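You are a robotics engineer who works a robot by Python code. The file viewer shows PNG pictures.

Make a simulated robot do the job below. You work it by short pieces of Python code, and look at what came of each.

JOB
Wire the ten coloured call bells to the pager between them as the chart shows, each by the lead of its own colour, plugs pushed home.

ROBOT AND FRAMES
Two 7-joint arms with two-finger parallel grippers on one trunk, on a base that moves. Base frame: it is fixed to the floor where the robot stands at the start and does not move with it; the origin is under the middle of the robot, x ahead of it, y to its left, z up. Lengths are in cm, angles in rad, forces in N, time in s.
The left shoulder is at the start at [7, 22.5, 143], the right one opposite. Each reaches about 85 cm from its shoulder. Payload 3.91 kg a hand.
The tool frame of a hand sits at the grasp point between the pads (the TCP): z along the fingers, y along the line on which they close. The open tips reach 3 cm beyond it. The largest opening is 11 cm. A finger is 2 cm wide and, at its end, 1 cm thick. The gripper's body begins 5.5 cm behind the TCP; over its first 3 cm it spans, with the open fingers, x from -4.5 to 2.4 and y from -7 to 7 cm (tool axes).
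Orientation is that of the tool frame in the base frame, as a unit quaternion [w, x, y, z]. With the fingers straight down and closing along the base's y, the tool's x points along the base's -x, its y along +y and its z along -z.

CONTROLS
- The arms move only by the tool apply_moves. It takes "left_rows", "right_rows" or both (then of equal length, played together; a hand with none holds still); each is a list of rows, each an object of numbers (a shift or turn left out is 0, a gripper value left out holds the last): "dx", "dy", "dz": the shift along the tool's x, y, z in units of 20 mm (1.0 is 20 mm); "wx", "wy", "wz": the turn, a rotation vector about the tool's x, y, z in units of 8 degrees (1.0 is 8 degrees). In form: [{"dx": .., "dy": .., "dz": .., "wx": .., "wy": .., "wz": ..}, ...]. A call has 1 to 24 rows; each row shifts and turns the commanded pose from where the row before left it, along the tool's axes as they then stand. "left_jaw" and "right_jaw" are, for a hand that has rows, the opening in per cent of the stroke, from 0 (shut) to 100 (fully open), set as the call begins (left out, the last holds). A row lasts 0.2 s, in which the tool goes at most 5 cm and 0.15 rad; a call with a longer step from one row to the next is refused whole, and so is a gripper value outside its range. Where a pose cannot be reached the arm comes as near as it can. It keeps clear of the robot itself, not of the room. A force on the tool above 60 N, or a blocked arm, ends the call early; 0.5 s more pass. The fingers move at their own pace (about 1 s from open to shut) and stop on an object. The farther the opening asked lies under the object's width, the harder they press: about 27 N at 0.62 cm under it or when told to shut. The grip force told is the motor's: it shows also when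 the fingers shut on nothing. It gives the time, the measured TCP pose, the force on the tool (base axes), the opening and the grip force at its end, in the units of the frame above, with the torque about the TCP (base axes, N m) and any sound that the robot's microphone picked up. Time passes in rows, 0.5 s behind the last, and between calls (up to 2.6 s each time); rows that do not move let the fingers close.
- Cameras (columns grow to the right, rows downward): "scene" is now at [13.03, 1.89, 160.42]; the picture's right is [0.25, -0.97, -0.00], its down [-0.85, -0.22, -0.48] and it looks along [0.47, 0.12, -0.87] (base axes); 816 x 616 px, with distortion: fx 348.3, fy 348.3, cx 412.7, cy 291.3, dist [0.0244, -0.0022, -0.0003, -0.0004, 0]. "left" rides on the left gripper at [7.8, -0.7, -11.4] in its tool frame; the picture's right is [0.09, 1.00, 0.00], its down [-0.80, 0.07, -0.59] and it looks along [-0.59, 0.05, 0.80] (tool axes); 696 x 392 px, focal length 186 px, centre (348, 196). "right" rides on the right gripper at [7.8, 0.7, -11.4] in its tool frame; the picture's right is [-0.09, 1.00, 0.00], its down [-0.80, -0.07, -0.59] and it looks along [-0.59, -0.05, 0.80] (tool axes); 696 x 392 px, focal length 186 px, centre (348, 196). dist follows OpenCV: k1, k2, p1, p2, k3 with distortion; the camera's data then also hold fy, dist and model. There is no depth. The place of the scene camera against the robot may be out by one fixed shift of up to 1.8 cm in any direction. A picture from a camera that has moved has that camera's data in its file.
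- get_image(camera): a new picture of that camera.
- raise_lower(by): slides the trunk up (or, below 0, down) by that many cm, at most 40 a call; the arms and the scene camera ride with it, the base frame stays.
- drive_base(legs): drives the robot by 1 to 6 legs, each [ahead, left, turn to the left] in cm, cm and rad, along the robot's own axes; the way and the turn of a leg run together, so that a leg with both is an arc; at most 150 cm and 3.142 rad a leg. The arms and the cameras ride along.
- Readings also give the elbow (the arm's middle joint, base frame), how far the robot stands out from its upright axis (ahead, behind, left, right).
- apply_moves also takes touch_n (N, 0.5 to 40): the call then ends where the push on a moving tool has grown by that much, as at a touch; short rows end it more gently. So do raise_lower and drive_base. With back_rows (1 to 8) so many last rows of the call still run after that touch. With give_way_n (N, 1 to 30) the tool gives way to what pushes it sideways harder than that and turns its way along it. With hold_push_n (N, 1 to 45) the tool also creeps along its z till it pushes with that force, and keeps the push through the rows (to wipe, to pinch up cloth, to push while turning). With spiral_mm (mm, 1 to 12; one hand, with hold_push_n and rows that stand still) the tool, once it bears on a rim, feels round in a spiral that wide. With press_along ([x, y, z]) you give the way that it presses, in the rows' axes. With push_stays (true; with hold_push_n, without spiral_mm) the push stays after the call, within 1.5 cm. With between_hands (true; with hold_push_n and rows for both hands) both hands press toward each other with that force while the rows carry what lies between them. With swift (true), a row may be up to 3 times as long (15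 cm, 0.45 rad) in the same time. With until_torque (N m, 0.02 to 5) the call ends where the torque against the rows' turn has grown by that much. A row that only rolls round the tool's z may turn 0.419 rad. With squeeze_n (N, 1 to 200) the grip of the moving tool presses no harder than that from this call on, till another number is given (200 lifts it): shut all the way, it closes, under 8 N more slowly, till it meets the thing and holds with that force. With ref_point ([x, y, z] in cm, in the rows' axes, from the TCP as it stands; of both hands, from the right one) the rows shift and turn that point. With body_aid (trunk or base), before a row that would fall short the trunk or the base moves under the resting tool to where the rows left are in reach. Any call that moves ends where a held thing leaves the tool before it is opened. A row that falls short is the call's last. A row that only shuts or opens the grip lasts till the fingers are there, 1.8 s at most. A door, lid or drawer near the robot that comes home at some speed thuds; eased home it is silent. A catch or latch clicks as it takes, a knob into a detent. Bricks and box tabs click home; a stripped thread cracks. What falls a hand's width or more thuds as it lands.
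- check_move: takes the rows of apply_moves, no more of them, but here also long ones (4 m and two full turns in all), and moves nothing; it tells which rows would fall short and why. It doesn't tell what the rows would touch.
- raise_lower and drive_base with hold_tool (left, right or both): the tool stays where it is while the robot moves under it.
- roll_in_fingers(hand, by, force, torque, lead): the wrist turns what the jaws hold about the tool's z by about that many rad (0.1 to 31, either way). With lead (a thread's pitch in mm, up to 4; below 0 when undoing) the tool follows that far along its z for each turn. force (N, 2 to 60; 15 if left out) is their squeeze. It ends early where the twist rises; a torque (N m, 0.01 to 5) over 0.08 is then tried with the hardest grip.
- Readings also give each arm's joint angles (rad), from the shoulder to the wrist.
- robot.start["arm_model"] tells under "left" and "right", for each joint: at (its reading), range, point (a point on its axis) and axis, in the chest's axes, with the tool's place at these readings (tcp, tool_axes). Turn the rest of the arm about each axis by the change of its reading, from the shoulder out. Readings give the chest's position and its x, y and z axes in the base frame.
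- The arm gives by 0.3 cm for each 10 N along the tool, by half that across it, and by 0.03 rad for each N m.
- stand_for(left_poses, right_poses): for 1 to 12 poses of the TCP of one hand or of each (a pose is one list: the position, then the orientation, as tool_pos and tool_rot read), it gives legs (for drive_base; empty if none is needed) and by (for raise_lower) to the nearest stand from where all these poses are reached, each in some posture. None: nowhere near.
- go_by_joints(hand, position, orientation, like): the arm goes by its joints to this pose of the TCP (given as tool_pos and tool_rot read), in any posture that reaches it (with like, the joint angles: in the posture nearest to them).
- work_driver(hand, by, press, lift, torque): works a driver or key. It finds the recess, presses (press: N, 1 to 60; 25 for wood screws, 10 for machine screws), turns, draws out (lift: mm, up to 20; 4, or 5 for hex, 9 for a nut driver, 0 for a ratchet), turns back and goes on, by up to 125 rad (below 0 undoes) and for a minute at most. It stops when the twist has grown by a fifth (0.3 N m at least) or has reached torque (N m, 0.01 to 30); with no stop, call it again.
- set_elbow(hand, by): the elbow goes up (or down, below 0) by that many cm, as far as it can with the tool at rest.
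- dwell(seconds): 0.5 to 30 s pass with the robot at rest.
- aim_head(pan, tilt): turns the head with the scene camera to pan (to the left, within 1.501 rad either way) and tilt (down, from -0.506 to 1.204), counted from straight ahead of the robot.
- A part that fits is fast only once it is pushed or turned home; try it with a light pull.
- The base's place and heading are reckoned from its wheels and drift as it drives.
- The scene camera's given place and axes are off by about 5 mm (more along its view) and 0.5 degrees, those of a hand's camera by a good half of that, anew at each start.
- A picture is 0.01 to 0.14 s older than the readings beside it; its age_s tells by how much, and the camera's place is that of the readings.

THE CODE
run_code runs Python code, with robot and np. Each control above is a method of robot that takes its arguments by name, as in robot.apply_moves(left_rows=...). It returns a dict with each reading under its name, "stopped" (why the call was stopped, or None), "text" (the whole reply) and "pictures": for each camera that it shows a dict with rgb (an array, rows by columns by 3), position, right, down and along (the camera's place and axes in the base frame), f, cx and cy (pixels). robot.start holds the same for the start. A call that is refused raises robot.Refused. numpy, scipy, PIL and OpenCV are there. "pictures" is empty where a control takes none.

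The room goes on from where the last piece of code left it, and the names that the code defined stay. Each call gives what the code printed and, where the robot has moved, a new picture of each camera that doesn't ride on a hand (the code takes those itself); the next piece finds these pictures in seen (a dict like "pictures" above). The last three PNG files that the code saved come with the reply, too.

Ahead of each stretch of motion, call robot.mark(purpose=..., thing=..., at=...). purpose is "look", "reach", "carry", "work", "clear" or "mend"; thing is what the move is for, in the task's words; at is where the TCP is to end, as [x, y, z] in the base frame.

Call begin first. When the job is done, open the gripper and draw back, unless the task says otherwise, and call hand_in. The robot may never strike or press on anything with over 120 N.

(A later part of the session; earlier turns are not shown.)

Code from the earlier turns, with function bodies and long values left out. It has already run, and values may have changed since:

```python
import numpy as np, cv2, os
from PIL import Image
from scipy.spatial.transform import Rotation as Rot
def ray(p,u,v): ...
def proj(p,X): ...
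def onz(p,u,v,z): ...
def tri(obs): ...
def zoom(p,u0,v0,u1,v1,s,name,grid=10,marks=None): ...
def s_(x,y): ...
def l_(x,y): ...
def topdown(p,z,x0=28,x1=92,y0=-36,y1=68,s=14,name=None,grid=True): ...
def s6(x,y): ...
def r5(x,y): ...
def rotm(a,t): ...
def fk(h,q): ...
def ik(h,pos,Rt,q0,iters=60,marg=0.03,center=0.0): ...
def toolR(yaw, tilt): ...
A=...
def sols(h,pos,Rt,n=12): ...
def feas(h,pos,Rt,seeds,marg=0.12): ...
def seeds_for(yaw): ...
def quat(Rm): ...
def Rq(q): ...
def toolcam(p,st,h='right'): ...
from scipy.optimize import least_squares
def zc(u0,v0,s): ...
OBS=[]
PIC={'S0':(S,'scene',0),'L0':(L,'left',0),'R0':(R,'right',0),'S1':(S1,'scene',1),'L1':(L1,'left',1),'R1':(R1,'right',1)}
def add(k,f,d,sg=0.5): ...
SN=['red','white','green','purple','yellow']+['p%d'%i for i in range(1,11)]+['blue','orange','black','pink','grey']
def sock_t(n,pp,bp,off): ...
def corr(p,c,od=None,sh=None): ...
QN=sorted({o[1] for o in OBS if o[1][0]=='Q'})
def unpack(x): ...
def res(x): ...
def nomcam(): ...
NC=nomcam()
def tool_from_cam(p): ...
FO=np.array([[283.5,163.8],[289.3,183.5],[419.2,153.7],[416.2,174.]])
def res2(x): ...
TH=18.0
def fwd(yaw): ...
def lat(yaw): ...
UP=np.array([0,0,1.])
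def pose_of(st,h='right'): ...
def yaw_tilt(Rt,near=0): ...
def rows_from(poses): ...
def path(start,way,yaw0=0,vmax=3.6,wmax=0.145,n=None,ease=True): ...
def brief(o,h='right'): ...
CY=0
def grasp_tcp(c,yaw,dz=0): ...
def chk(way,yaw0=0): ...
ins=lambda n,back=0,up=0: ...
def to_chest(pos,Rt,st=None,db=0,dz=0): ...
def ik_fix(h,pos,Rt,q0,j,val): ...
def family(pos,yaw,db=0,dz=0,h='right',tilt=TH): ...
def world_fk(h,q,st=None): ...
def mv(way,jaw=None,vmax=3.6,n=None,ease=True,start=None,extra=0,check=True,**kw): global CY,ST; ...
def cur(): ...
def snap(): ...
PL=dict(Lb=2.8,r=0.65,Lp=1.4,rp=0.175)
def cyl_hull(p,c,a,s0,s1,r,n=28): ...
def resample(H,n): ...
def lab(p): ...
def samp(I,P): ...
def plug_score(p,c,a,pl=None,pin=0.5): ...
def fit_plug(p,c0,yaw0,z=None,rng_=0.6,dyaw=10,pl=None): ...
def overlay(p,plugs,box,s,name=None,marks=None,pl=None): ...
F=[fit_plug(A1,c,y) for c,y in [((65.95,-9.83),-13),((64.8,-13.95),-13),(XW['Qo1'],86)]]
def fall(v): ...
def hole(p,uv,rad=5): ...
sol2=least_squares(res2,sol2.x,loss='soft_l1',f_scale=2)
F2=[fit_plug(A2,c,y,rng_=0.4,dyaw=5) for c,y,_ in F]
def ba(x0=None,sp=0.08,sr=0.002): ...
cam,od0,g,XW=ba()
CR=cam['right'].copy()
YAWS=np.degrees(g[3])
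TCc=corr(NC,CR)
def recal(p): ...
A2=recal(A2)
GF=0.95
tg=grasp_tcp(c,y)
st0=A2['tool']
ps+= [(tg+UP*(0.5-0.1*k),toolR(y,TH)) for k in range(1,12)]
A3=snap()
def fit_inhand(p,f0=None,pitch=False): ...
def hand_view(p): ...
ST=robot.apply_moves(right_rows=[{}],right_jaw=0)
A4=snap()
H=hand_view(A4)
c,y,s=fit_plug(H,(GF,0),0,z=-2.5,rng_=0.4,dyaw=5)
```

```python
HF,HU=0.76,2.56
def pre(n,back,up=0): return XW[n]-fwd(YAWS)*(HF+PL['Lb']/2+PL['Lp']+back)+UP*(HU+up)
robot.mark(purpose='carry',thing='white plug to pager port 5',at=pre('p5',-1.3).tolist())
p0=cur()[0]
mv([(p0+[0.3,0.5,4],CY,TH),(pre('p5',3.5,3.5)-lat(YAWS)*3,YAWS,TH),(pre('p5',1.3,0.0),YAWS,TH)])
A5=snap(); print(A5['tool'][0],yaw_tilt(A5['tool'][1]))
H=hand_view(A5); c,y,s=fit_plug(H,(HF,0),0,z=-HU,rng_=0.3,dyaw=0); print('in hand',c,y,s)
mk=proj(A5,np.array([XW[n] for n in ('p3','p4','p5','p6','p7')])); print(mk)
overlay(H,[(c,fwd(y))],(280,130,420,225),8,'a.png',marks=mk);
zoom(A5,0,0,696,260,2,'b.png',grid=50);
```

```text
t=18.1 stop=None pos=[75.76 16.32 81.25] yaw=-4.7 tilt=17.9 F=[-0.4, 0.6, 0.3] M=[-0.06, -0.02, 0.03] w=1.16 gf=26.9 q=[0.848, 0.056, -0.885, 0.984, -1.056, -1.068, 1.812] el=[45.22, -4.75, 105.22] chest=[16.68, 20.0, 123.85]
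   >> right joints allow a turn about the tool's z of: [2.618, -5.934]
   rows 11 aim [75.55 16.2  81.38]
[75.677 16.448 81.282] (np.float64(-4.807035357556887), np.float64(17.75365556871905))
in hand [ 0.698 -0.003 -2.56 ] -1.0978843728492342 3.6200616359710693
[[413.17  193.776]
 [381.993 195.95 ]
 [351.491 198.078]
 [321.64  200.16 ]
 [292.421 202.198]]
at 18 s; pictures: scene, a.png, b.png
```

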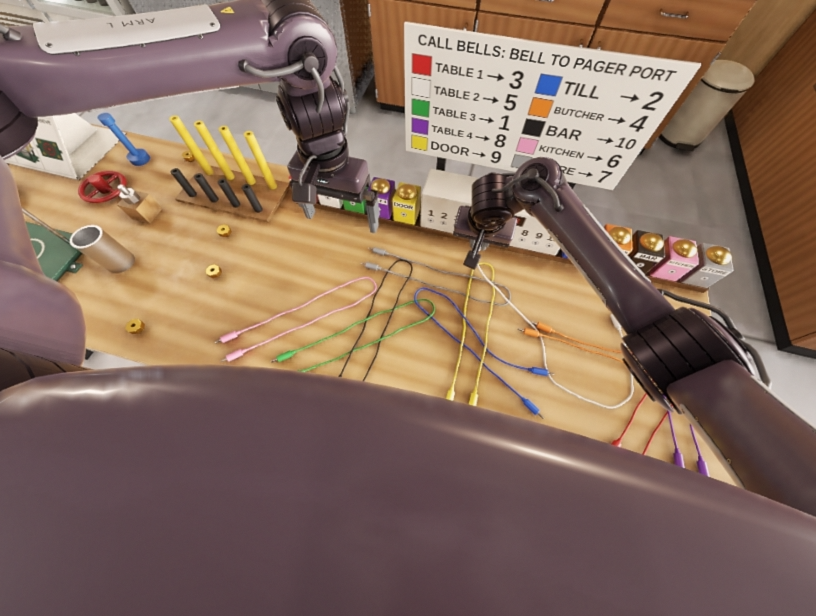

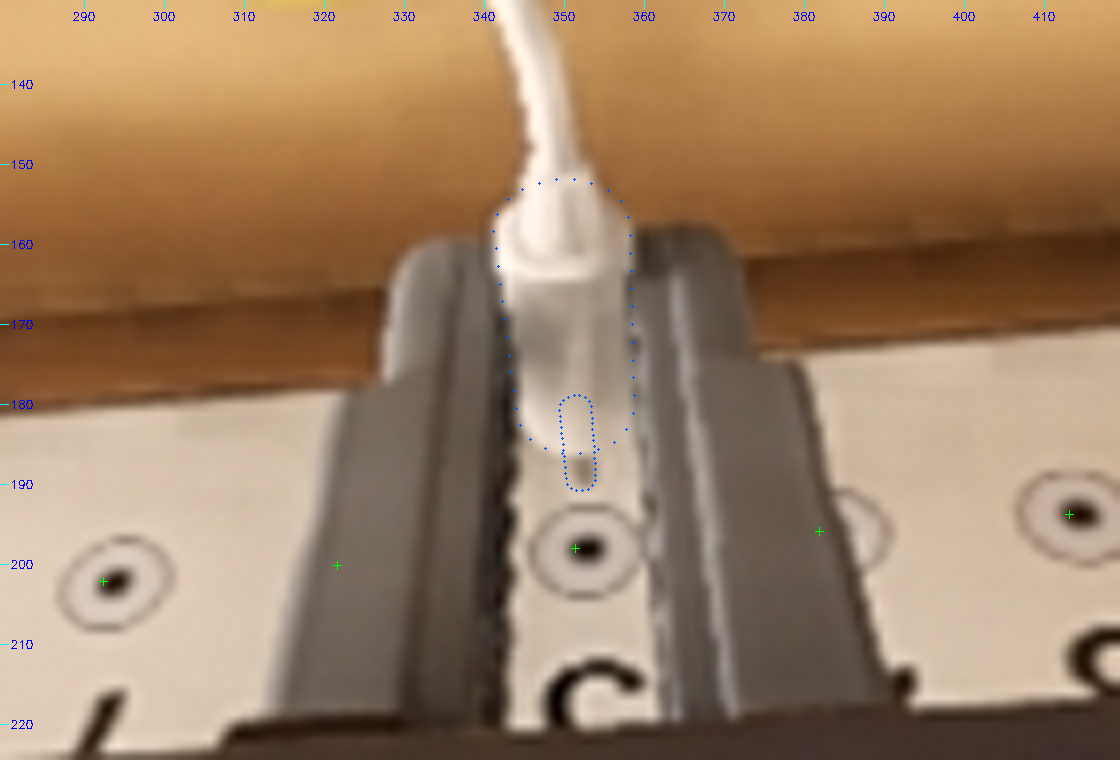

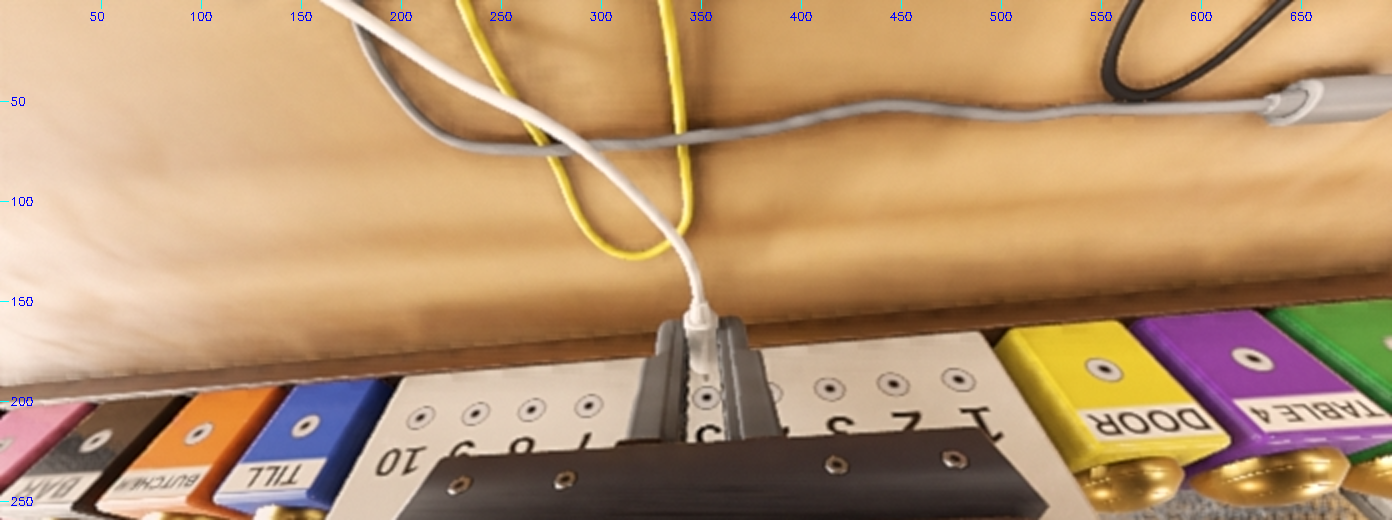

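```python
def darkness(p,uv):
    I=cv2.cvtColor(p['rgb'],cv2.COLOR_RGB2GRAY).astype(np.float32)
    D=cv2.GaussianBlur(I,(0,0),3.0)-cv2.GaussianBlur(I,(0,0),1.0); return float(D[int(round(uv[1])),int(round(uv[0]))])
DONE=set(); OFF=np.zeros(3)
def hidden(uv):
    u,v=uv
    edge=217+(215-u)*0.043+3   # gripper body's edge in the picture
    return not(12<u<684) or v<10 or (205<u<515 and v>edge+4) or (150<v and (306<u<346 or 359<u<394))
def fit_row(p,name,use=None,rad=5,show=True,sp=0.15):
    """socket row in the levelled hand frame (ahead, left, up from the TCP)"""
    Hh=hand_view(p); t,Rt=p['tool']; t=(t+cur()[0])/2; Rl=toolR(0,TH)@Rt.T
    X0={n:Rl@(XW[n]+OFF-t) for n in SN}
    d=hole(Hh,proj(Hh,X0[name]),rad)-proj(Hh,X0[name]); ob={}
    for n in (use or SN):
        uv=proj(Hh,X0[n])+d
        if n in DONE or (hidden(uv) and n!=name) or abs(uv[0]-350)>260: continue
        h=hole(Hh,uv,3)
        if darkness(Hh,h)>12: ob[n]=h
    ns=list(ob); A=np.array([X0[n]-X0[name] for n in ns]); B=np.array([ob[n] for n in ns]); wgt=np.array([0.2 if n==name else 0.35 for n in ns])[:,None]
    f=lambda v:X0[name]+v[:3]+Rot.from_rotvec([v[3],0,v[4]]).apply(A)
    s=least_squares(lambda v:np.r_[np.ravel((proj(Hh,f(v))-B)/wgt),v[:2]/(sp*3),v[2]/sp,v[3]/0.005,v[4]/0.01],np.zeros(5),loss='soft_l1',f_scale=1.5)
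    Xh=X0[name]+s.x[:3]; rowv=Rot.from_rotvec([s.x[3],0,s.x[4]]).apply(Rl@lat(YAWS))
    dy=np.degrees(np.arctan2(-rowv[0],rowv[1]))
    print('holes',{n:float(np.abs(e).max().round(1)) for n,e in zip(ns,np.atleast_2d(proj(Hh,f(s.x)))-B)})
    print('hole in hand frame',Xh,'shift from map',s.x,'row yaw',round(dy,2))
    return Xh,dy,B
Xh,dy,B=fit_row(A5,'p5')
tip=np.array([0.70+1.35+1.3,0,-HU]); print('tip',tip,'need',Xh-tip)
PIC['A5']=(A5['raw'],'right',1)
for n in SN:
    uv=proj(A5,XW[n])
    if n=='p5' or not hidden(uv):
        h=hole(A5,uv,5); print(n,(h-uv).round(1),round(darkness(A5,h)))
        if darkness(A5,h)>12: OBS.append(('A5',n,h[0],h[1],0.3))
cam2,od2,g2,XW2=ba(sp=0.1)
```

```text
holes {'yellow': 0.2, 'p1': 0.2, 'p2': 0.1, 'p3': 0.1, 'p5': 0.0, 'p7': 0.1, 'p8': 0.1, 'p9': 0.1, 'p10': 0.1, 'blue': 0.1, 'orange': 0.1}
hole in hand frame [ 4.636 -0.062 -2.437] shift from map [ 0.068  0.082 -0.007 -0.002 -0.   ] row yaw 0.63
tip [ 3.35  0.   -2.56] need [ 1.286 -0.062  0.123]
purple [ 1.4 -0.1] 65
yellow [ 1.5 -0.1] 82
p1 [ 1.2 -0. ] 82
p2 [1.3 0. ] 75
p3 [1.3 0.1] 78
p5 [1.4 0.1] 84
p7 [1.5 0.2] 82
p8 [1.4 0.2] 80
p9 [1.4 0.2] 77
p10 [1.4 0.2] 74
blue [1.  0.4] 40
orange [0.9 0.4] 43
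black [4.4 4.9] 24
{'scene': array([-0.856,  0.522, -0.624, -0.007,  0.004, -0.004]), 'left': array([ 0.165,  0.093, -0.359,  0.   , -0.002,  0.001]), 'right': array([-0.177, -0.131,  0.557, -0.007, -0.004, -0.004])}
[ 0.257  0.501 -0.001]
[80.185 14.419 78.809 -0.072  3.003  6.265 20.003 74.534]
[0.954 5.523]
[[ 0.024 -0.003  0.017  0.     0.001  0.   ]
 [ 0.011  0.011 -0.074  0.    -0.     0.   ]
 [ 0.019  0.014  0.01  -0.     0.001  0.001]
 [-0.032  0.008 -0.023 -0.    -0.001 -0.   ]
 [ 0.014  0.003  0.023 -0.    -0.     0.   ]
 [ 0.055 -0.02   0.033 -0.002  0.002 -0.001]
 [ 0.002 -0.048  0.038  0.001 -0.001 -0.001]
 [-0.057  0.056 -0.006 -0.    -0.001 -0.001]
 [-0.045 -0.005 -0.015  0.    -0.001  0.001]]
0.9497904377738919
[0.291 0.403 0.254 0.005 0.003 0.003 0.155 0.155 0.197 0.003 0.002 0.002 0.036 0.068 0.166 0.004 0.002 0.002 0.151 0.176 0.002 0.146 0.082 0.14  0.002 0.008
 0.023 0.056 0.149]
at 18 s; pictures: none, as the robot has not moved
```

```python
OBS[:]=[o for o in OBS if not(o[0]=='A5' and o[1]=='black')]
cam,od0,g,XW=ba(sp=0.1); CR=cam['right'].copy(); CS=cam['scene'].copy(); CL=cam['left'].copy(); ZS=g[2]; YAWS=np.degrees(g[3]); TCc=corr(NC,CR); ZP=74.60
RL=toolR(0,TH); AX=(RL.T@np.array([1.,0,0])).tolist()
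def rel_rows(steps,dyaw=None):
    """steps: cumulative (ahead,left,up[,yaw]) in the levelled hand frame"""
    ps=[(np.zeros(3),RL)]+[(np.array(s[:3],float),toolR(s[3] if len(s)>3 else 0,TH)) for s in steps]
    return rows_from(ps)
def line_up(need,dy,tipf,gap=0.2):
    l=need[1]-tipf*np.radians(dy); f=need[0]-gap
    return [(f*0.45,l*0.8,need[2]*0.8,dy*0.8),(f*0.85,l,need[2],dy),(f,l,need[2],dy)]
robot.mark(purpose='work',thing='push white plug home in pager port 5',at=pre('p5',-1.3).tolist())
ST=robot.apply_moves(right_rows=rel_rows(line_up(np.array([1.286,-0.07,0.10]),0.6,3.35))); brief(ST)
A6=snap(); Xh,dy,B=fit_row(A6,'p5',rad=3)
pa=cur()[0]
ST=robot.apply_moves(right_rows=[{}]*3,hold_push_n=16,spiral_mm=3,press_along=AX); brief(ST); print(ST['text'][-900:])
print('went',(cur()[0]-pa)@np.stack([fwd(YAWS),lat(YAWS),UP],1))
A7=snap()
a=zoom(A6,300,140,410,225,6,None); b=zoom(A7,300,140,410,225,6,None); Image.fromarray(np.hstack([a,b])).save('a.png')
```

```text
{'scene': array([-1.005,  0.468, -0.664, -0.007,  0.005, -0.004]), 'left': array([ 0.182,  0.086, -0.392, -0.   , -0.001,  0.001]), 'right': array([-0.183, -0.129,  0.559, -0.006, -0.003, -0.005])}
[ 0.252  0.508 -0.001]
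[80.179 14.423 78.804 -0.072  3.001  6.292 19.992 74.531]
[0.954 5.522]
[[ 0.02  -0.006  0.006  0.     0.001 -0.   ]
 [ 0.015  0.014 -0.071  0.    -0.     0.   ]
 [ 0.011  0.021  0.002 -0.     0.     0.001]
 [-0.029  0.01  -0.012 -0.001 -0.    -0.   ]
 [ 0.012 -0.001  0.018 -0.     0.     0.   ]
 [ 0.066 -0.021  0.037 -0.002  0.001 -0.001]
 [ 0.013 -0.054  0.034  0.001 -0.002 -0.001]
 [-0.045  0.05  -0.01  -0.    -0.001 -0.001]
 [-0.076 -0.004 -0.002  0.     0.     0.001]]
0.46987675006219637
[0.29  0.404 0.257 0.005 0.003 0.003 0.158 0.155 0.2   0.003 0.002 0.002 0.036 0.068 0.167 0.004 0.002 0.002 0.151 0.176 0.002 0.147 0.085 0.141 0.002 0.008
 0.023 0.056 0.15 ]
t=19.8 stop=None pos=[76.75 16.2  81.49] yaw=-3.9 tilt=17.7 F=[0.3, -0.6, 0.2] M=[-0.03, 0.03, 0.03] w=1.16 gf=26.8 q=[0.876, 0.04, -0.888, 0.93, -1.037, -1.044, 1.768] el=[45.39, -4.03, 105.62] chest=[16.69, 20.01, 123.85]
   >> right joints allow a turn about the tool's z of: [2.618, -5.934]
holes {'yellow': 0.0, 'p1': 0.0, 'p2': 0.0, 'p3': 0.0, 'p5': 0.0, 'p7': 0.1, 'p8': 0.0, 'p9': 0.0, 'p10': 0.1, 'blue': 0.1}
hole in hand frame [ 3.635 -0.116 -2.583] shift from map [ 0.016 -0.071  0.004 -0.001  0.001] row yaw -0.19
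t=23.0 stop=stopped in row 3 (right hand): it sank and bears again, or is held from two sides; the commanded pose is now the measured one pos=[77.8  16.09 81.79] yaw=-3.8 tilt=15.6 F=[-6.4, -1.1, 3.1] M=[-0.05, -0.01, -0.03] w=1.16 gf=27.2 q=[0.929, -0.012, -0.859, 0.798, -1.044, -1.03, 1.717] el=[46.23, -2.84, 107.1] chest=[16.49, 20.11, 123.9]
   >> left_mean force: [-0.1, 0.03, 0.09] | right_mean force: [-6.64, -0.26, 1.78] | right joints allow a turn about the tool's z of: [2.618, -5.934] | the right tool went since the first touch: [0.97, -0.08, 0.2] | stopped in row 3 (right hand): it sank and bears again, or is held from two sides; the commanded pose is now the measured one
4, 62.77, 125.22]
right_tool_pos: [77.8, 16.09, 81.79]
right_tool_rot: [0.135, 0.032, 0.99, -0.012]
right_contact_force: [-6.4, -1.1, 3.1]
right_mean force: [-6.64, -0.26, 1.78]
right_moment: [-0.05, -0.01, -0.03]
right_width: 1.16
right_gripper_force: 27.2
right_joint angles: [0.929, -0.012, -0.859, 0.798, -1.044, -1.03, 1.717]
right_elbow: [46.23, -2.84, 107.1]
right joints allow a turn about the tool's z of: [2.618, -5.934]
the right tool went since the first touch: [0.97, -0.08, 0.2]
trunk travel left (down, up): [-73.4, 20.6]
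robot x, y, heading: [15.89, 19.64, -0.067]
stands out: [64.5, 26.5, 52.0, 29.0]
chest position: [16.49, 20.11, 123.9]
chest axes: [[0.9979, -0.065, -0.0033], [0.065, 0.9979, -0.001], [0.0034, 0.0008, 1.0]]
head pan, tilt: [0.258, 1.061]
stopped in row 3 (right hand): it sank and bears again, or is held from two sides; the commanded pose is now the measured one
went [ 1.055 -0.034  0.3  ]
at 23 s; pictures: scene, a.png
```

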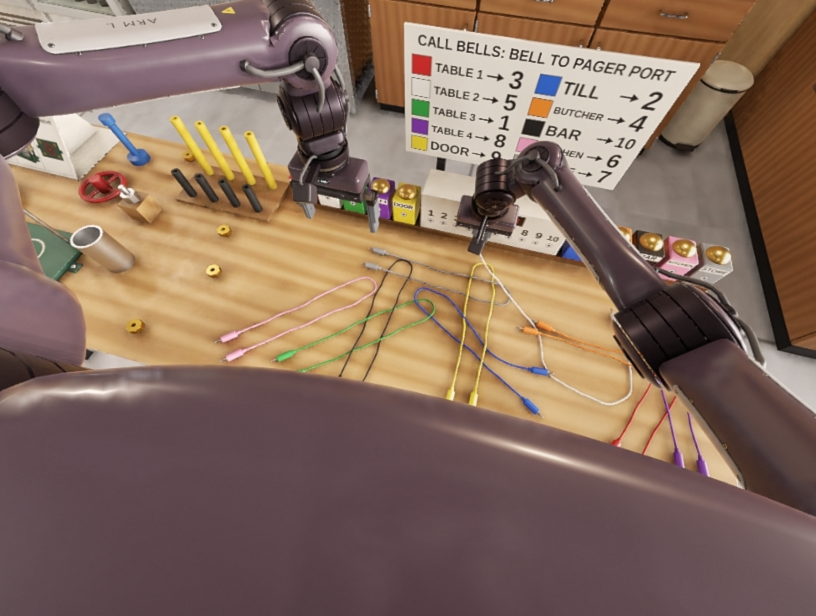

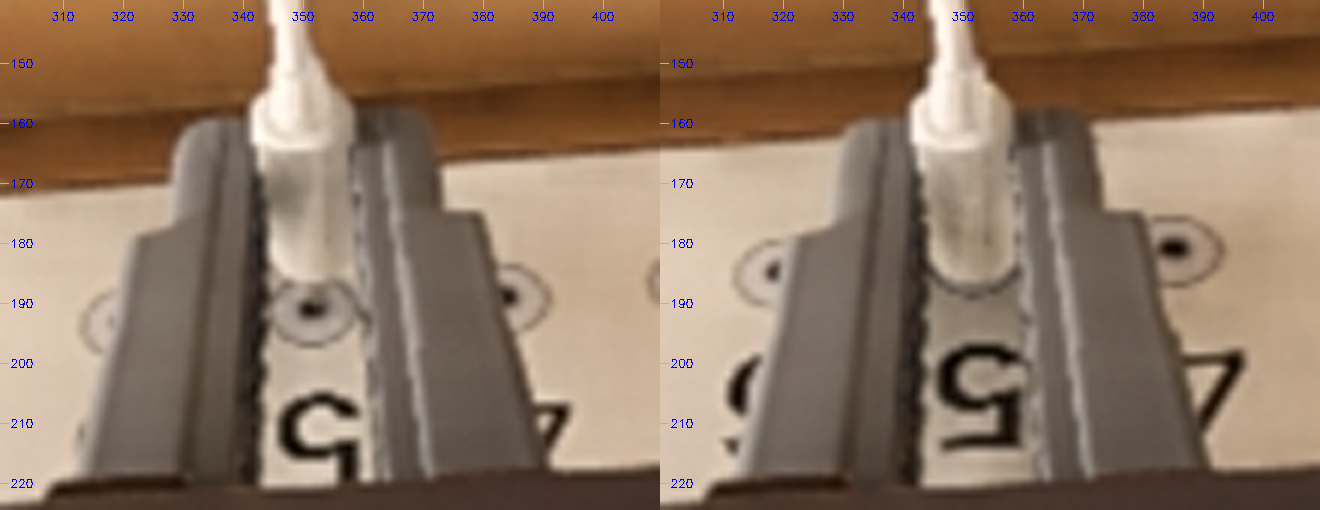

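```python
def row_only(p,name,use=None):
    """row fit when the named hole itself is hidden"""
    Hh=hand_view(p); t,Rt=p['tool']; t=(t+cur()[0])/2; Rl=toolR(0,TH)@Rt.T
    X0={n:Rl@(XW[n]+OFF-t) for n in SN}; ob={}
    for n in (use or SN):
        uv=proj(Hh,X0[n])
        if n in DONE or n==name or hidden(uv) or abs(uv[0]-350)>260: continue
        h=hole(Hh,uv,4)
        if darkness(Hh,h)>25: ob[n]=h
    ns=list(ob); A=np.array([X0[n]-X0[name] for n in ns]); B=np.array([ob[n] for n in ns])
    f=lambda v:X0[name]+v[:3]+Rot.from_rotvec([v[3],0,v[4]]).apply(A)
    s=least_squares(lambda v:np.r_[np.ravel((proj(Hh,f(v))-B)/0.3),v[:2]/0.45,v[2]/0.15,v[3]/0.005,v[4]/0.01],np.zeros(5),loss='soft_l1',f_scale=1.5)
    print('holes',{n:float(np.abs(e).max().round(1)) for n,e in zip(ns,np.atleast_2d(proj(Hh,f(s.x)))-B)},'shift',s.x)
    return X0[name]+s.x[:3]
Xh=row_only(A7,'p5'); print(Xh, A7['tool'][0], yaw_tilt(A7['tool'][1]))
H=hand_view(A7); c,y,s=fit_plug(H,(0.7,0),0,z=-HU,rng_=0.3,dyaw=0); print('in hand',c,y,s)
Lp_=robot.get_image(camera='left')['pictures']['left']; Lc=corr(Lp_,CL); uv=proj(Lc,XW['p5']); print(uv)
a=zoom(Lc,uv[0]-40,uv[1]-45,uv[0]+40,uv[1]+30,8,None,marks=[uv]); b=overlay(H,[(c,fwd(y))],(320,140,385,215),8)
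Image.fromarray(np.hstack([a[:600],b[:600]])).save('a.png')
```

```text
holes {'yellow': 0.1, 'p1': 0.1, 'p2': 0.0, 'p3': 0.0, 'p7': 0.0, 'p8': 0.1, 'p9': 0.0, 'p10': 0.0, 'blue': 0.1} shift [-0.008 -0.044  0.018 -0.001  0.   ]
[ 2.641 -0.008 -2.766] [77.735 16.1   81.612] (np.float64(-3.904061875963016), np.float64(15.516613461351039))
in hand [ 0.765 -0.011 -2.56 ] -0.5717917445563282 3.8741111755371094
[209.125 198.37 ]
at 23 s; pictures: a.png
```

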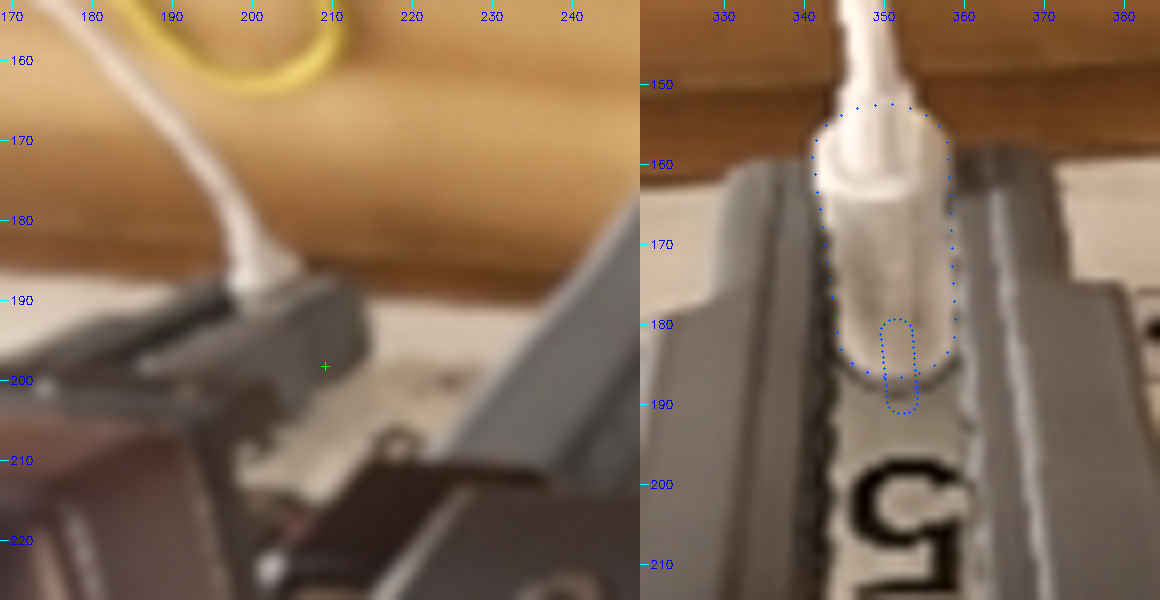

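```python
def pivot_rows(steps,h):
    """steps: cumulative (ahead,left,up,dtilt) of the point h (hand frame), the hand tilting about it"""
    ht=RL.T@np.array(h); ps=[(np.zeros(3),RL)]
    for s in steps:
        Rn=toolR(0,TH+s[3]); ps.append((np.array(h)+s[:3]-Rn@ht,Rn))
    return rows_from(ps)
pa=cur()[0]
k=np.tan(np.radians(2.4))
steps=[(0,0,0,1.3),(0,0,0,2.5)]+[(0.12*i,0,0.12*i*k,2.5+0.15*i) for i in range(1,9)]
ST=robot.apply_moves(right_rows=pivot_rows(steps,(2.64,0,-2.7))+[{},{}],touch_n=22); brief(ST)
print('went',(cur()[0]-pa)@np.stack([fwd(YAWS),lat(YAWS),UP],1))
A8=snap(); Xh=row_only(A8,'p5'); print(Xh, A8['tool'][0], yaw_tilt(A8['tool'][1]))
H=hand_view(A8); c,y,s=fit_plug(H,(0.7,0),0,z=-HU,rng_=0.3,dyaw=0); print('in hand',c,y,s)
a=zoom(A7,300,140,410,225,6,None); b=zoom(A8,300,140,410,225,6,None); Image.fromarray(np.hstack([a,b])).save('a.png')
```

```text
t=25.5 stop=None pos=[78.08 16.11 81.57] yaw=-3.9 tilt=18.9 F=[-18.3, -1.5, 4.8] M=[-0.05, 0.28, -0.1] w=1.16 gf=26.8 q=[0.911, 0.017, -0.911, 0.852, -0.972, -1.018, 1.705] el=[46.15, -3.58, 106.63] chest=[16.33, 20.1, 123.93]
   >> left_mean force: [-0.17, -0.13, 0.19] | right_mean force: [-17.37, -1.73, 4.27] | right joints allow a turn about the tool's z of: [2.618, -5.934] | heard: snap
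went [ 0.278  0.04  -0.22 ]
holes {'yellow': 0.1, 'p1': 0.1, 'p2': 0.0, 'p3': 0.0, 'p7': 0.1, 'p8': 0.0, 'p9': 0.0, 'p10': 0.1, 'blue': 0.1} shift [ 0.077  0.004  0.052  0.    -0.001]
[ 2.249 -0.002 -2.718] [78.091 16.127 81.518] (np.float64(-3.932234481149053), np.float64(18.774745121779095))
in hand [ 0.739 -0.005 -2.56 ] -1.0347949114439459 3.724959135055542
at 26 s; pictures: scene, a.png
```

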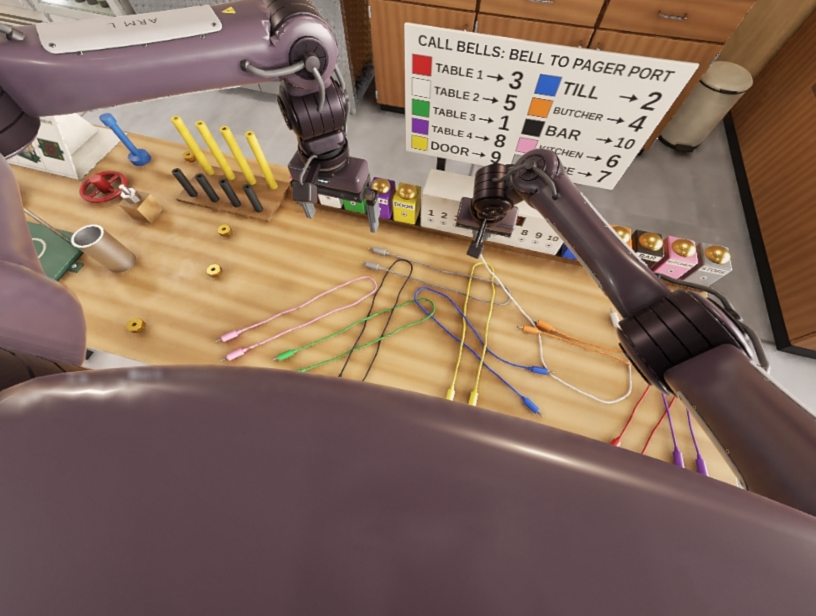

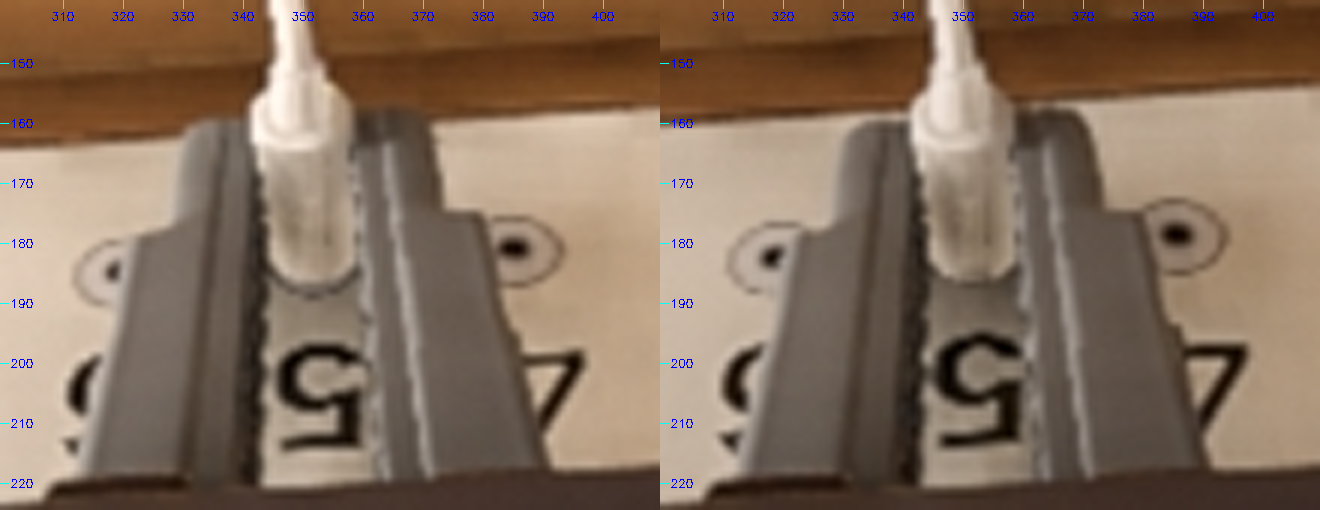

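```python
robot.mark(purpose='work',thing='light pull on white plug in port 5',at=(cur()[0]-0.1*fwd(YAWS)).tolist())
steps=[(-0.4,0,0.02,-0.4),(-0.7,0,0.04,-0.8),(-0.85,0,0.05,-1),(-0.95,0,0.05,-1)]
ST=robot.apply_moves(right_rows=pivot_rows(steps,(2.25,0,-2.7))+[{},{},{}]); brief(ST)
A9=snap(); Xh=row_only(A9,'p5'); print(Xh, A9['tool'][0], yaw_tilt(A9['tool'][1]))
H=hand_view(A9); c,y,s=fit_plug(H,(0.9,0),0,z=Xh[2],rng_=0.3,dyaw=0); print('in hand',c,y,s)
```

```text
t=27.0 stop=None pos=[78.07 16.1  81.57] yaw=-3.8 tilt=18.9 F=[7.6, 0.0, -1.3] M=[-0.03, -0.17, 0.04] w=1.16 gf=27.1 q=[0.895, 0.035, -0.902, 0.897, -0.986, -1.03, 1.723] el=[45.77, -3.99, 105.96] chest=[16.91, 20.08, 123.89]
   >> left_mean force: [-0.05, 0.34, -0.12] | right_mean force: [6.39, -0.07, -0.89] | right joints allow a turn about the tool's z of: [2.618, -5.934]
holes {'yellow': 0.0, 'p1': 0.0, 'p2': 0.0, 'p3': 0.0, 'p7': 0.1, 'p8': 0.0, 'p9': 0.0, 'p10': 0.0, 'blue': 0.0} shift [ 0.012  0.012  0.09   0.001 -0.   ]
[ 2.254 -0.    -2.721] [77.958 16.123 81.597] (np.float64(-3.9401828009900868), np.float64(18.7972792663791))
in hand [ 0.904 -0.022 -2.721] -0.4988107480845985 3.714470386505127
at 27 s; pictures: scene
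```

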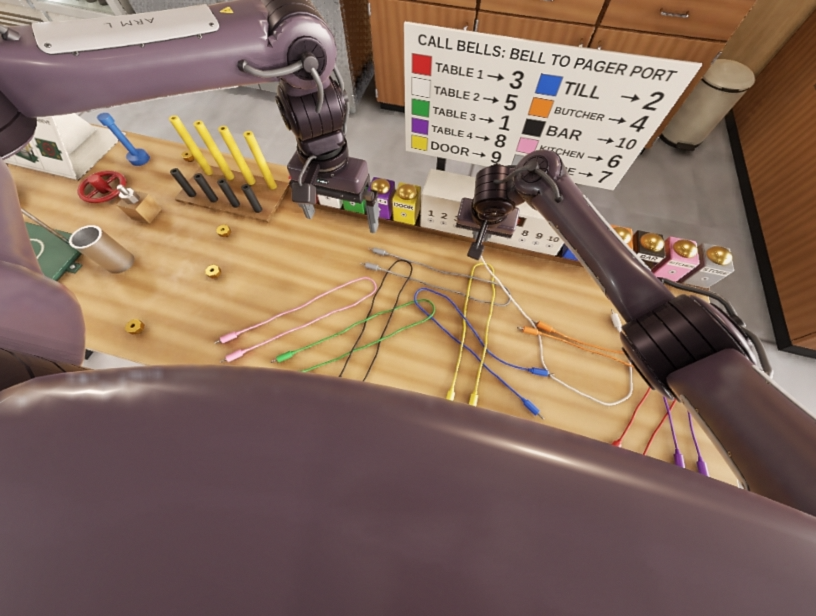

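```python
DONE.add('p5'); ZG=77.2   # TCP height for a grasp
GF=1.0
def gtcp(c,yaw,dz=0): return np.array([c[0],c[1],ZG+dz])-GF*fwd(yaw)
def release(what,jaw=18):
    global ST
    robot.mark(purpose='clear',thing=what,at=(cur()[0]+UP*4-fwd(YAWS)*1.5).tolist())
    ST=robot.apply_moves(right_rows=[{}],right_jaw=jaw); brief(ST)
def look_plug(c,yaw,rng_=0.6,dyaw=10,wide=True,p=None):
    global A
    A=p or snap(); c,y,s=fit_plug(A,c,yaw,rng_=rng_,dyaw=dyaw); print('plug',c,round(y,1),'score',round(s,2))
    uv=proj(A,c); a=overlay(A,[(c,fwd(y))],(uv[0]-35,uv[1]-35,uv[0]+35,uv[1]+35),6)
    b=zoom(A,60,0,640,240,1.75,None,grid=50); hh=min(a.shape[0],b.shape[0])
    Image.fromarray(np.hstack([a[:hh],b[:hh]])).save('a.png'); return c,y
release('white plug in port 5')
c,y=XW['Qw1'],-12.7
robot.mark(purpose='reach',thing='white lead, second plug',at=gtcp(c,y).tolist())
p0=cur()[0]
mv([(p0+UP*3.5-fwd(YAWS)*1.3,YAWS,TH),(np.array([69,0,87.]),-8,TH),(gtcp(c,y,4.5),y,TH)],jaw=22)
c,y=look_plug(c,y)
```

```text
t=29.4 stop=None pos=[78.1  16.08 81.55] yaw=-3.8 tilt=18.9 F=[-1.0, 1.0, -0.4] M=[0.02, 0.0, 0.03] w=1.95 gf=0.1 q=[0.899, 0.031, -0.904, 0.885, -0.981, -1.025, 1.714] el=[45.92, -3.59, 106.27] chest=[16.76, 20.07, 123.94]
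   >> left_mean force: [0.18, -0.16, 0.16] | right_mean force: [0.02, 0.39, 0.04] | right joints allow a turn about the tool's z of: [2.618, -5.934]
t=32.4 stop=None pos=[ 63.46 -13.86  81.79] yaw=-12.9 tilt=17.5 F=[0.2, 0.8, -0.3] M=[0.02, -0.03, -0.03] w=2.38 gf=0.1 q=[0.105, 0.101, 0.337, 1.698, -1.194, -1.45, 1.031] el=[26.49, -7.04, 94.76] chest=[16.61, 20.12, 123.9]
   >> right joints allow a turn about the tool's z of: [4.363, -5.061]
   rows 12 aim [ 63.9  -13.77  81.7 ]
plug [ 65.89 -14.26  74.6 ] 13.9 score 4.37
at 32 s; pictures: scene, a.png
```

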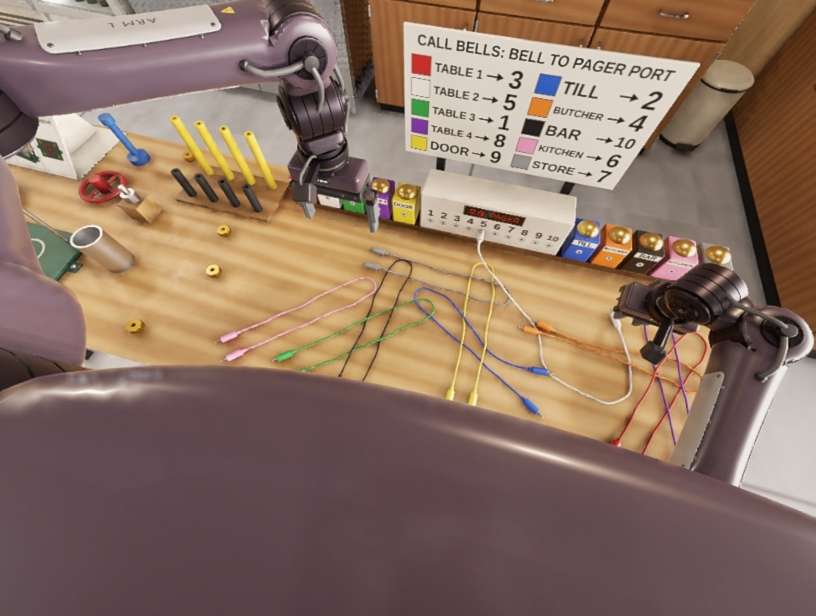

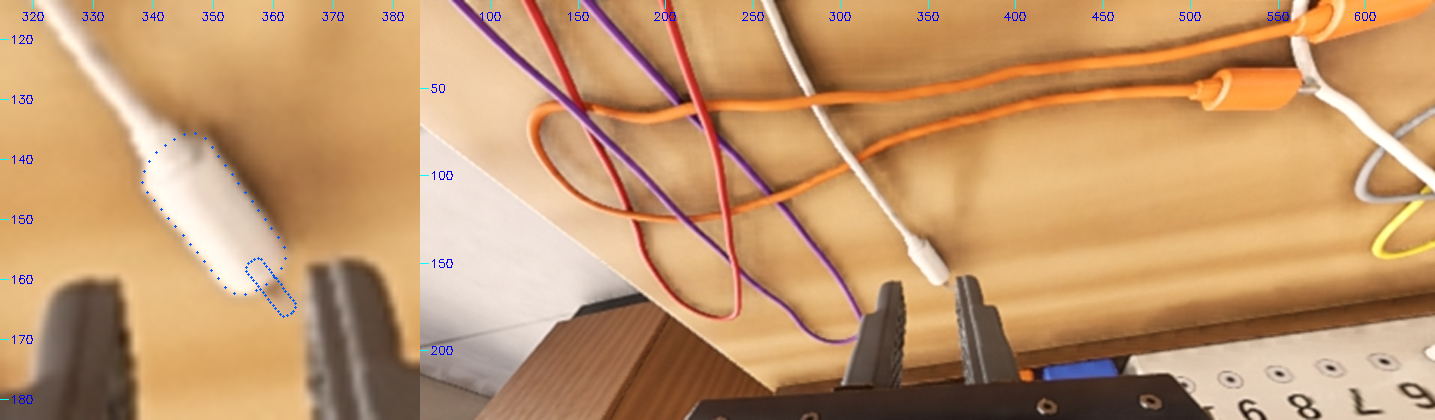

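```python
HU=2.72; GF=1.1
def inhand(p,show=None):
    global HF,HL
    H=hand_view(p); c,y,s=fit_plug(H,(1.1,0),0,z=-HU,rng_=0.4,dyaw=0); HF=c[0]; HL=c[1]; print('in hand',c,round(y,1),round(s,2))
    return overlay(H,[(c,fwd(y))],(315,135,385,205),6,show)
def grasp(c,y,jaw=None):
    global ST,CY,AG
    t,Rt=A['tool']; t=np.array([t[0],t[1],(t[2]+cur()[0][2])/2]); tg=gtcp(c,y)
    ps=path((t,Rt),[(tg+UP*1.9,y,TH),(tg+UP*0.3,y,TH)],yaw0=CY,vmax=1.0,wmax=0.11,ease=False)
    ps+=[(tg+UP*(0.3-0.12*k),toolR(y,TH)) for k in range(1,8)]
    rows=rows_from(ps); ck=robot.check_move(right_rows=rows)
    if 'every row' not in ck['text']: print(ck['text']); raise RuntimeError('short')
    ST=robot.apply_moves(right_rows=rows,touch_n=2.5,**({} if jaw is None else dict(right_jaw=jaw))); CY=y; brief(ST)
    p=snap(); z=(p['tool'][0][2]+cur()[0][2])/2
    H=hand_view(p); c2,y2,s=fit_plug(H,(1.1,0),0,z=-2.6,rng_=0.4,dyaw=5); print('z',round(z,2),'between fingers',c2,round(y2,1),round(s,2))
    a=overlay(H,[(c2,fwd(y2))],(315,135,385,205),6)
    if abs(z-77.15)>0.25 or abs(c2[1])>0.4 or not 0.6<c2[0]<1.5:
        Image.fromarray(a).save('a.png'); raise RuntimeError('look first')
    ST=robot.apply_moves(right_rows=[{}],right_jaw=0); brief(ST)
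    AG=snap(); b=inhand(AG); Image.fromarray(np.hstack([a,b])).save('a.png')
def brief(o,h='right'):
    p,Rt=pose_of(o,h); y,t=yaw_tilt(Rt,CY)
    print(f"t={o['time_s']} pos={p} yaw={y:.1f} tilt={t:.1f} F={o.get(h+'_mean force',o[h+'_contact_force'])} M={o[h+'_moment']} w={o[h+'_width']} gf={o[h+'_gripper_force']} q={np.round(o[h+'_joint angles'],2)}")
    known=('time_s','left_','right_','trunk travel','robot x','stands out','chest ','head pan','right joints allow','left joints allow')
    ex=[ln[:150] for ln in o['text'].split('\n') if not ln.startswith(known)]
    if ex: print('   >>',' | '.join(ex))
grasp(c,y)
```

```text
t=36.1 pos=[ 64.81 -14.66  77.24] yaw=14.0 tilt=17.8 F=[0.1, -1.0, 0.0] M=[0.0, 0.0, 0.0] w=2.38 gf=0.0 q=[ 0.13  0.2   0.32  1.49 -1.12 -1.21  0.5 ]
   >> stopped in row 13 (right hand): the force on the tool changed by as much as was asked; the commanded pose now lies on the row's line, as far along as 
z 77.19 between fingers [ 1.028  0.065 -2.6  ] 0.2 4.54
t=36.9 pos=[ 64.81 -14.67  77.26] yaw=13.9 tilt=17.8 F=[-0.17, -0.09, -0.03] M=[-0.01, -0.02, -0.04] w=1.17 gf=27.2 q=[ 0.13  0.2   0.32  1.49 -1.12 -1.21  0.51]
in hand [ 1.186 -0.023 -2.72 ] -0.8 4.04
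at 37 s; pictures: scene, a.png
```

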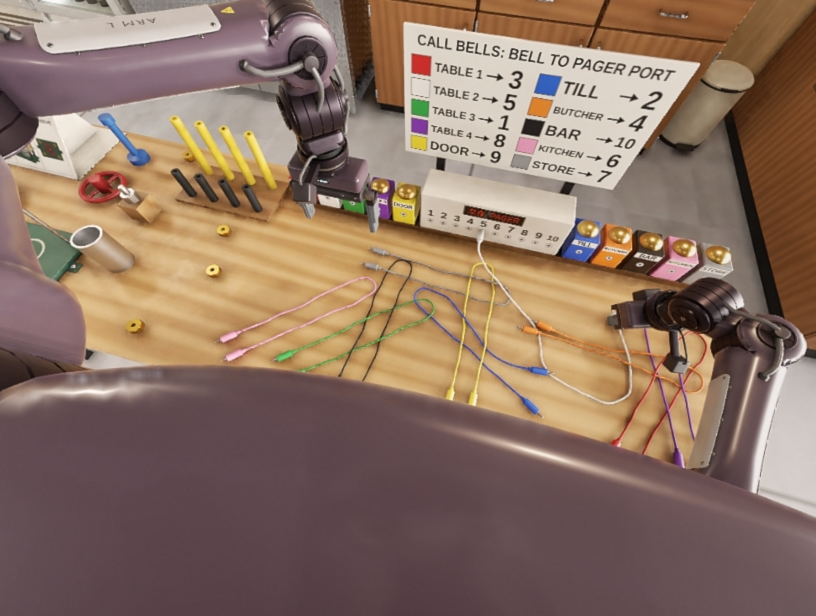

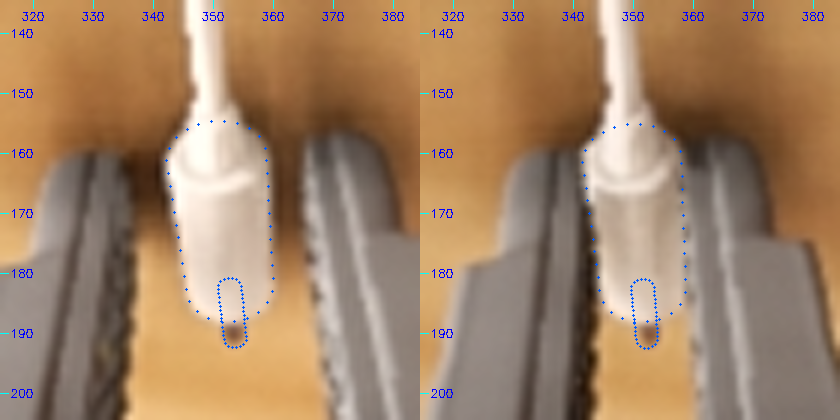

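```python
def pre(n,back,up=0): return XW[n]+OFF-fwd(YAWS)*(HF+PL['Lb']/2+PL['Lp']+back)+UP*(HU+up)
robot.mark(purpose='carry',thing='white plug to the white bell (TABLE 2)',at=pre('white',-1.3).tolist())
p0=cur()[0]
mv([(p0+[-0.8,0.3,6],CY,TH),(np.array([60,-6,98.]),4,TH),(np.array([60,10,106.]),YAWS,TH)],vmax=4.0)
S2=robot.get_image(camera='scene')['pictures']['scene']
zoom(S2,400,220,740,460,3,'a.png',grid=20);
```

```text
CHECK: right hand would fall short: row 11, 12 (row 11: joint 5, 7 at its end (1 is at the shoulder); short by 2.0 cm and 0.017 rad; another posture of the arm reaches the last pose; with body_aid the robot looks for a place from which the rows are in reach)
Traceback (most recent call last):
  File "code28", line 5, in <module>
    mv([(p0+[-0.8,0.3,6],CY,TH),(np.array([60,-6,98.]),4,TH),(np.array([60,10,106.]),YAWS,TH)],vmax=4.0)
    ~~^^^^^^^^^^^^^^^^^^^^^^^^^^^^^^^^^^^^^^^^^^^^^^^^^^^^^^^^^^^^^^^^^^^^^^^^^^^^^^^^^^^^^^^^^^^^^^^^^^
  File "code14", line 12, in mv
    print('CHECK:',c['text']); raise RuntimeError('would fall short')
                               ^^^^^^^^^^^^^^^^^^^^^^^^^^^^^^^^^^^^^^
RuntimeError: would fall short
at 37 s; pictures: scene
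```

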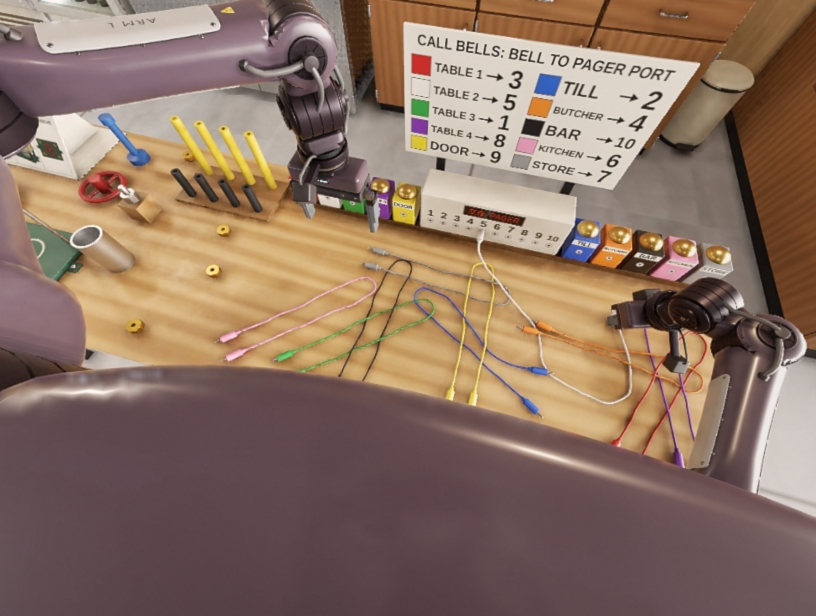

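```python
def test(way,tag=''):
    ps=path(cur(),way,yaw0=CY,vmax=4.0); k=max(1,int(np.ceil((len(ps)-1)/23))); sub=ps[::k] if (len(ps)-1)%k==0 else ps[::k]+[ps[-1]]
    o=robot.check_move(right_rows=rows_from(sub)); print(tag,len(sub)-1,o['text'][:230]); return 'every row' in o['text']
p0=cur()[0]
for end,tl in [([60,10,104],30),([63,10,104],35),([63,10,104],45),([66,12,102],30),([62,10,100],25)]:
    test([(p0+[-0.8,0.3,6],CY,TH+2),(np.array([61,-6,96.]),4,(TH+tl)/2+3),(np.array(end,float),YAWS,tl)],str((end,tl)))
    test([(p0+[-0.8,0.3,6],CY,TH+2),(np.array([61,-6,96.]),4,(TH+tl)/2+3),(np.array(end,float),YAWS,tl),(np.array([68,22,90.]),YAWS,22),(np.array([75.5,24,81.5]),YAWS,TH)],'  on')
```

```text
([60, 10, 104], 30) 12 right hand would fall short: row 10, 11, 12 (row 10: joint 5, 7 at its end (1 is at the shoulder); short by 0.7 cm and 0.017 rad; another posture of the arm reaches the last pose; with body_aid the robot looks for a place from whi
  on 20 right hand would fall short: row 10, 11, 12 (row 10: joint 5, 7 at its end (1 is at the shoulder); short by 2.5 cm and 0.017 rad; another posture of the arm reaches the last pose; with body_aid the robot looks for a place from whi
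([63, 10, 104], 35) 12 right hand would fall short: row 11, 12 (row 11: joint 5, 7 at its end (1 is at the shoulder); short by 3.6 cm and 0.035 rad; another posture of the arm reaches the last pose; with body_aid the robot looks for a place from which t
  on 20 right hand would fall short: row 10, 11, 12 (row 10: joint 5, 7 at its end (1 is at the shoulder); short by 1.1 cm and 0.017 rad; another posture of the arm reaches the last pose; with body_aid the robot looks for a place from whi
([63, 10, 104], 45) 12 right hand would fall short: row 10, 11, 12 (row 10: joint 5, 7 at its end (1 is at the shoulder); short by 0.8 cm and 0.017 rad; another posture of the arm reaches the last pose; with body_aid the robot looks for a place from whi
  on 20 right hand would fall short: row 10, 11, 12 (row 10: joint 5, 7 at its end (1 is at the shoulder); short by 2.0 cm and 0.035 rad; another posture of the arm reaches the last pose; with body_aid the robot looks for a place from whi
([66, 12, 102], 30) 12 right hand would fall short: row 12 (row 12: joint 5, 7 at its end (1 is at the shoulder); short by 1.4 cm and 0.017 rad; another posture of the arm reaches the last pose; with body_aid the robot looks for a place from which the r
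  on 19 right hand would fall short: row 11 (row 11: joint 5, 7 at its end (1 is at the shoulder); short by 1.0 cm and 0.017 rad; another posture of the arm reaches the last pose; with body_aid the robot looks for a place from which the r
([62, 10, 100], 25) 11 right hand would fall short: row 10, 11 (row 10: joint 5, 7 at its end (1 is at the shoulder); short by 1.0 cm and 0.017 rad; another posture of the arm reaches the last pose; with body_aid the robot looks for a place from which t
  on 19 right hand would fall short: row 11 (row 11: joint 5, 7 at its end (1 is at the shoulder); short by 3.8 cm and 0.017 rad; another posture of the arm reaches the last pose; with body_aid the robot looks for a place from which the r
at 37 s; pictures: scene
```

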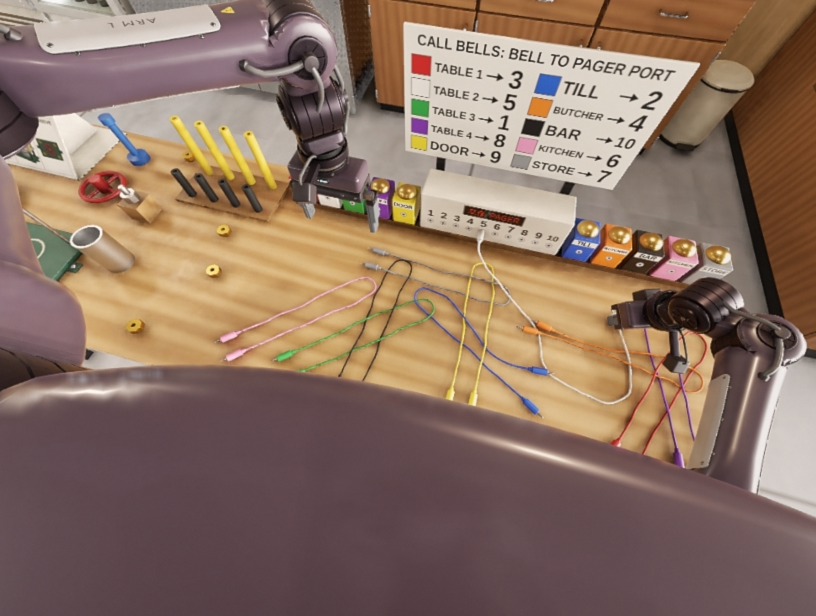

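```python
for end,yw,tl in [([60,10,104],25,18),([61,8,103],20,25),([62,8,103],35,25)]:
    w=[(p0+[-0.8,0.3,6],CY,TH),(np.array([61,-6,96.]),(CY+yw)/2,(TH+tl)/2),(np.array(end,float),yw,tl)]
    test(w,str((end,yw,tl)))
    test(w+[(np.array([62,20,95.]),yw/2,tl),(np.array([71,24,86.]),0,TH),(np.array([75.5,24,81.5]),YAWS,TH)],'  on')
```

```text
([60, 10, 104], 25, 18) 12 every row is in reach
  on 20 every row is in reach
([61, 8, 103], 20, 25) 11 every row is in reach
  on 20 every row is in reach
([62, 8, 103], 35, 25) 11 every row is in reach
  on 20 every row is in reach
at 37 s; pictures: scene
```

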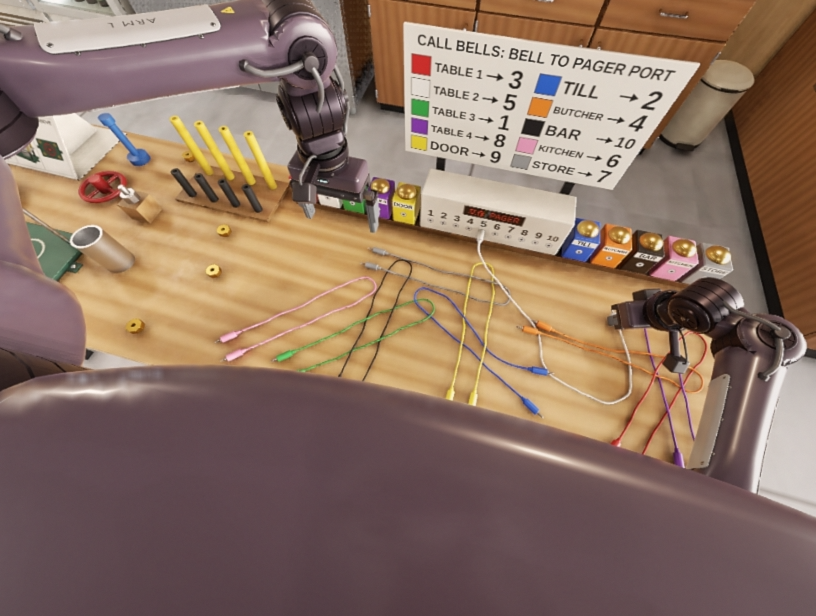

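```python
mv([(p0+[-0.8,0.3,6],CY,TH),(np.array([61,-6,96.]),20,TH),(np.array([60,10,104.]),25,TH)],vmax=4.0)
S2=robot.get_image(camera='scene')['pictures']['scene']
zoom(S2,400,220,740,460,3,'a.png',grid=20);
```

```text
t=43.3 pos=[ 59.78   9.97 103.85] yaw=25.0 tilt=18.1 F=[0.1, 0.2, 0.4] M=[0.01, -0.01, 0.05] w=1.17 gf=27.1 q=[ 1.92  0.64 -1.76  2.12 -1.27 -0.01  2.55]
   rows 12 aim [ 60.  10. 104.]
at 43 s; pictures: scene, a.png
```

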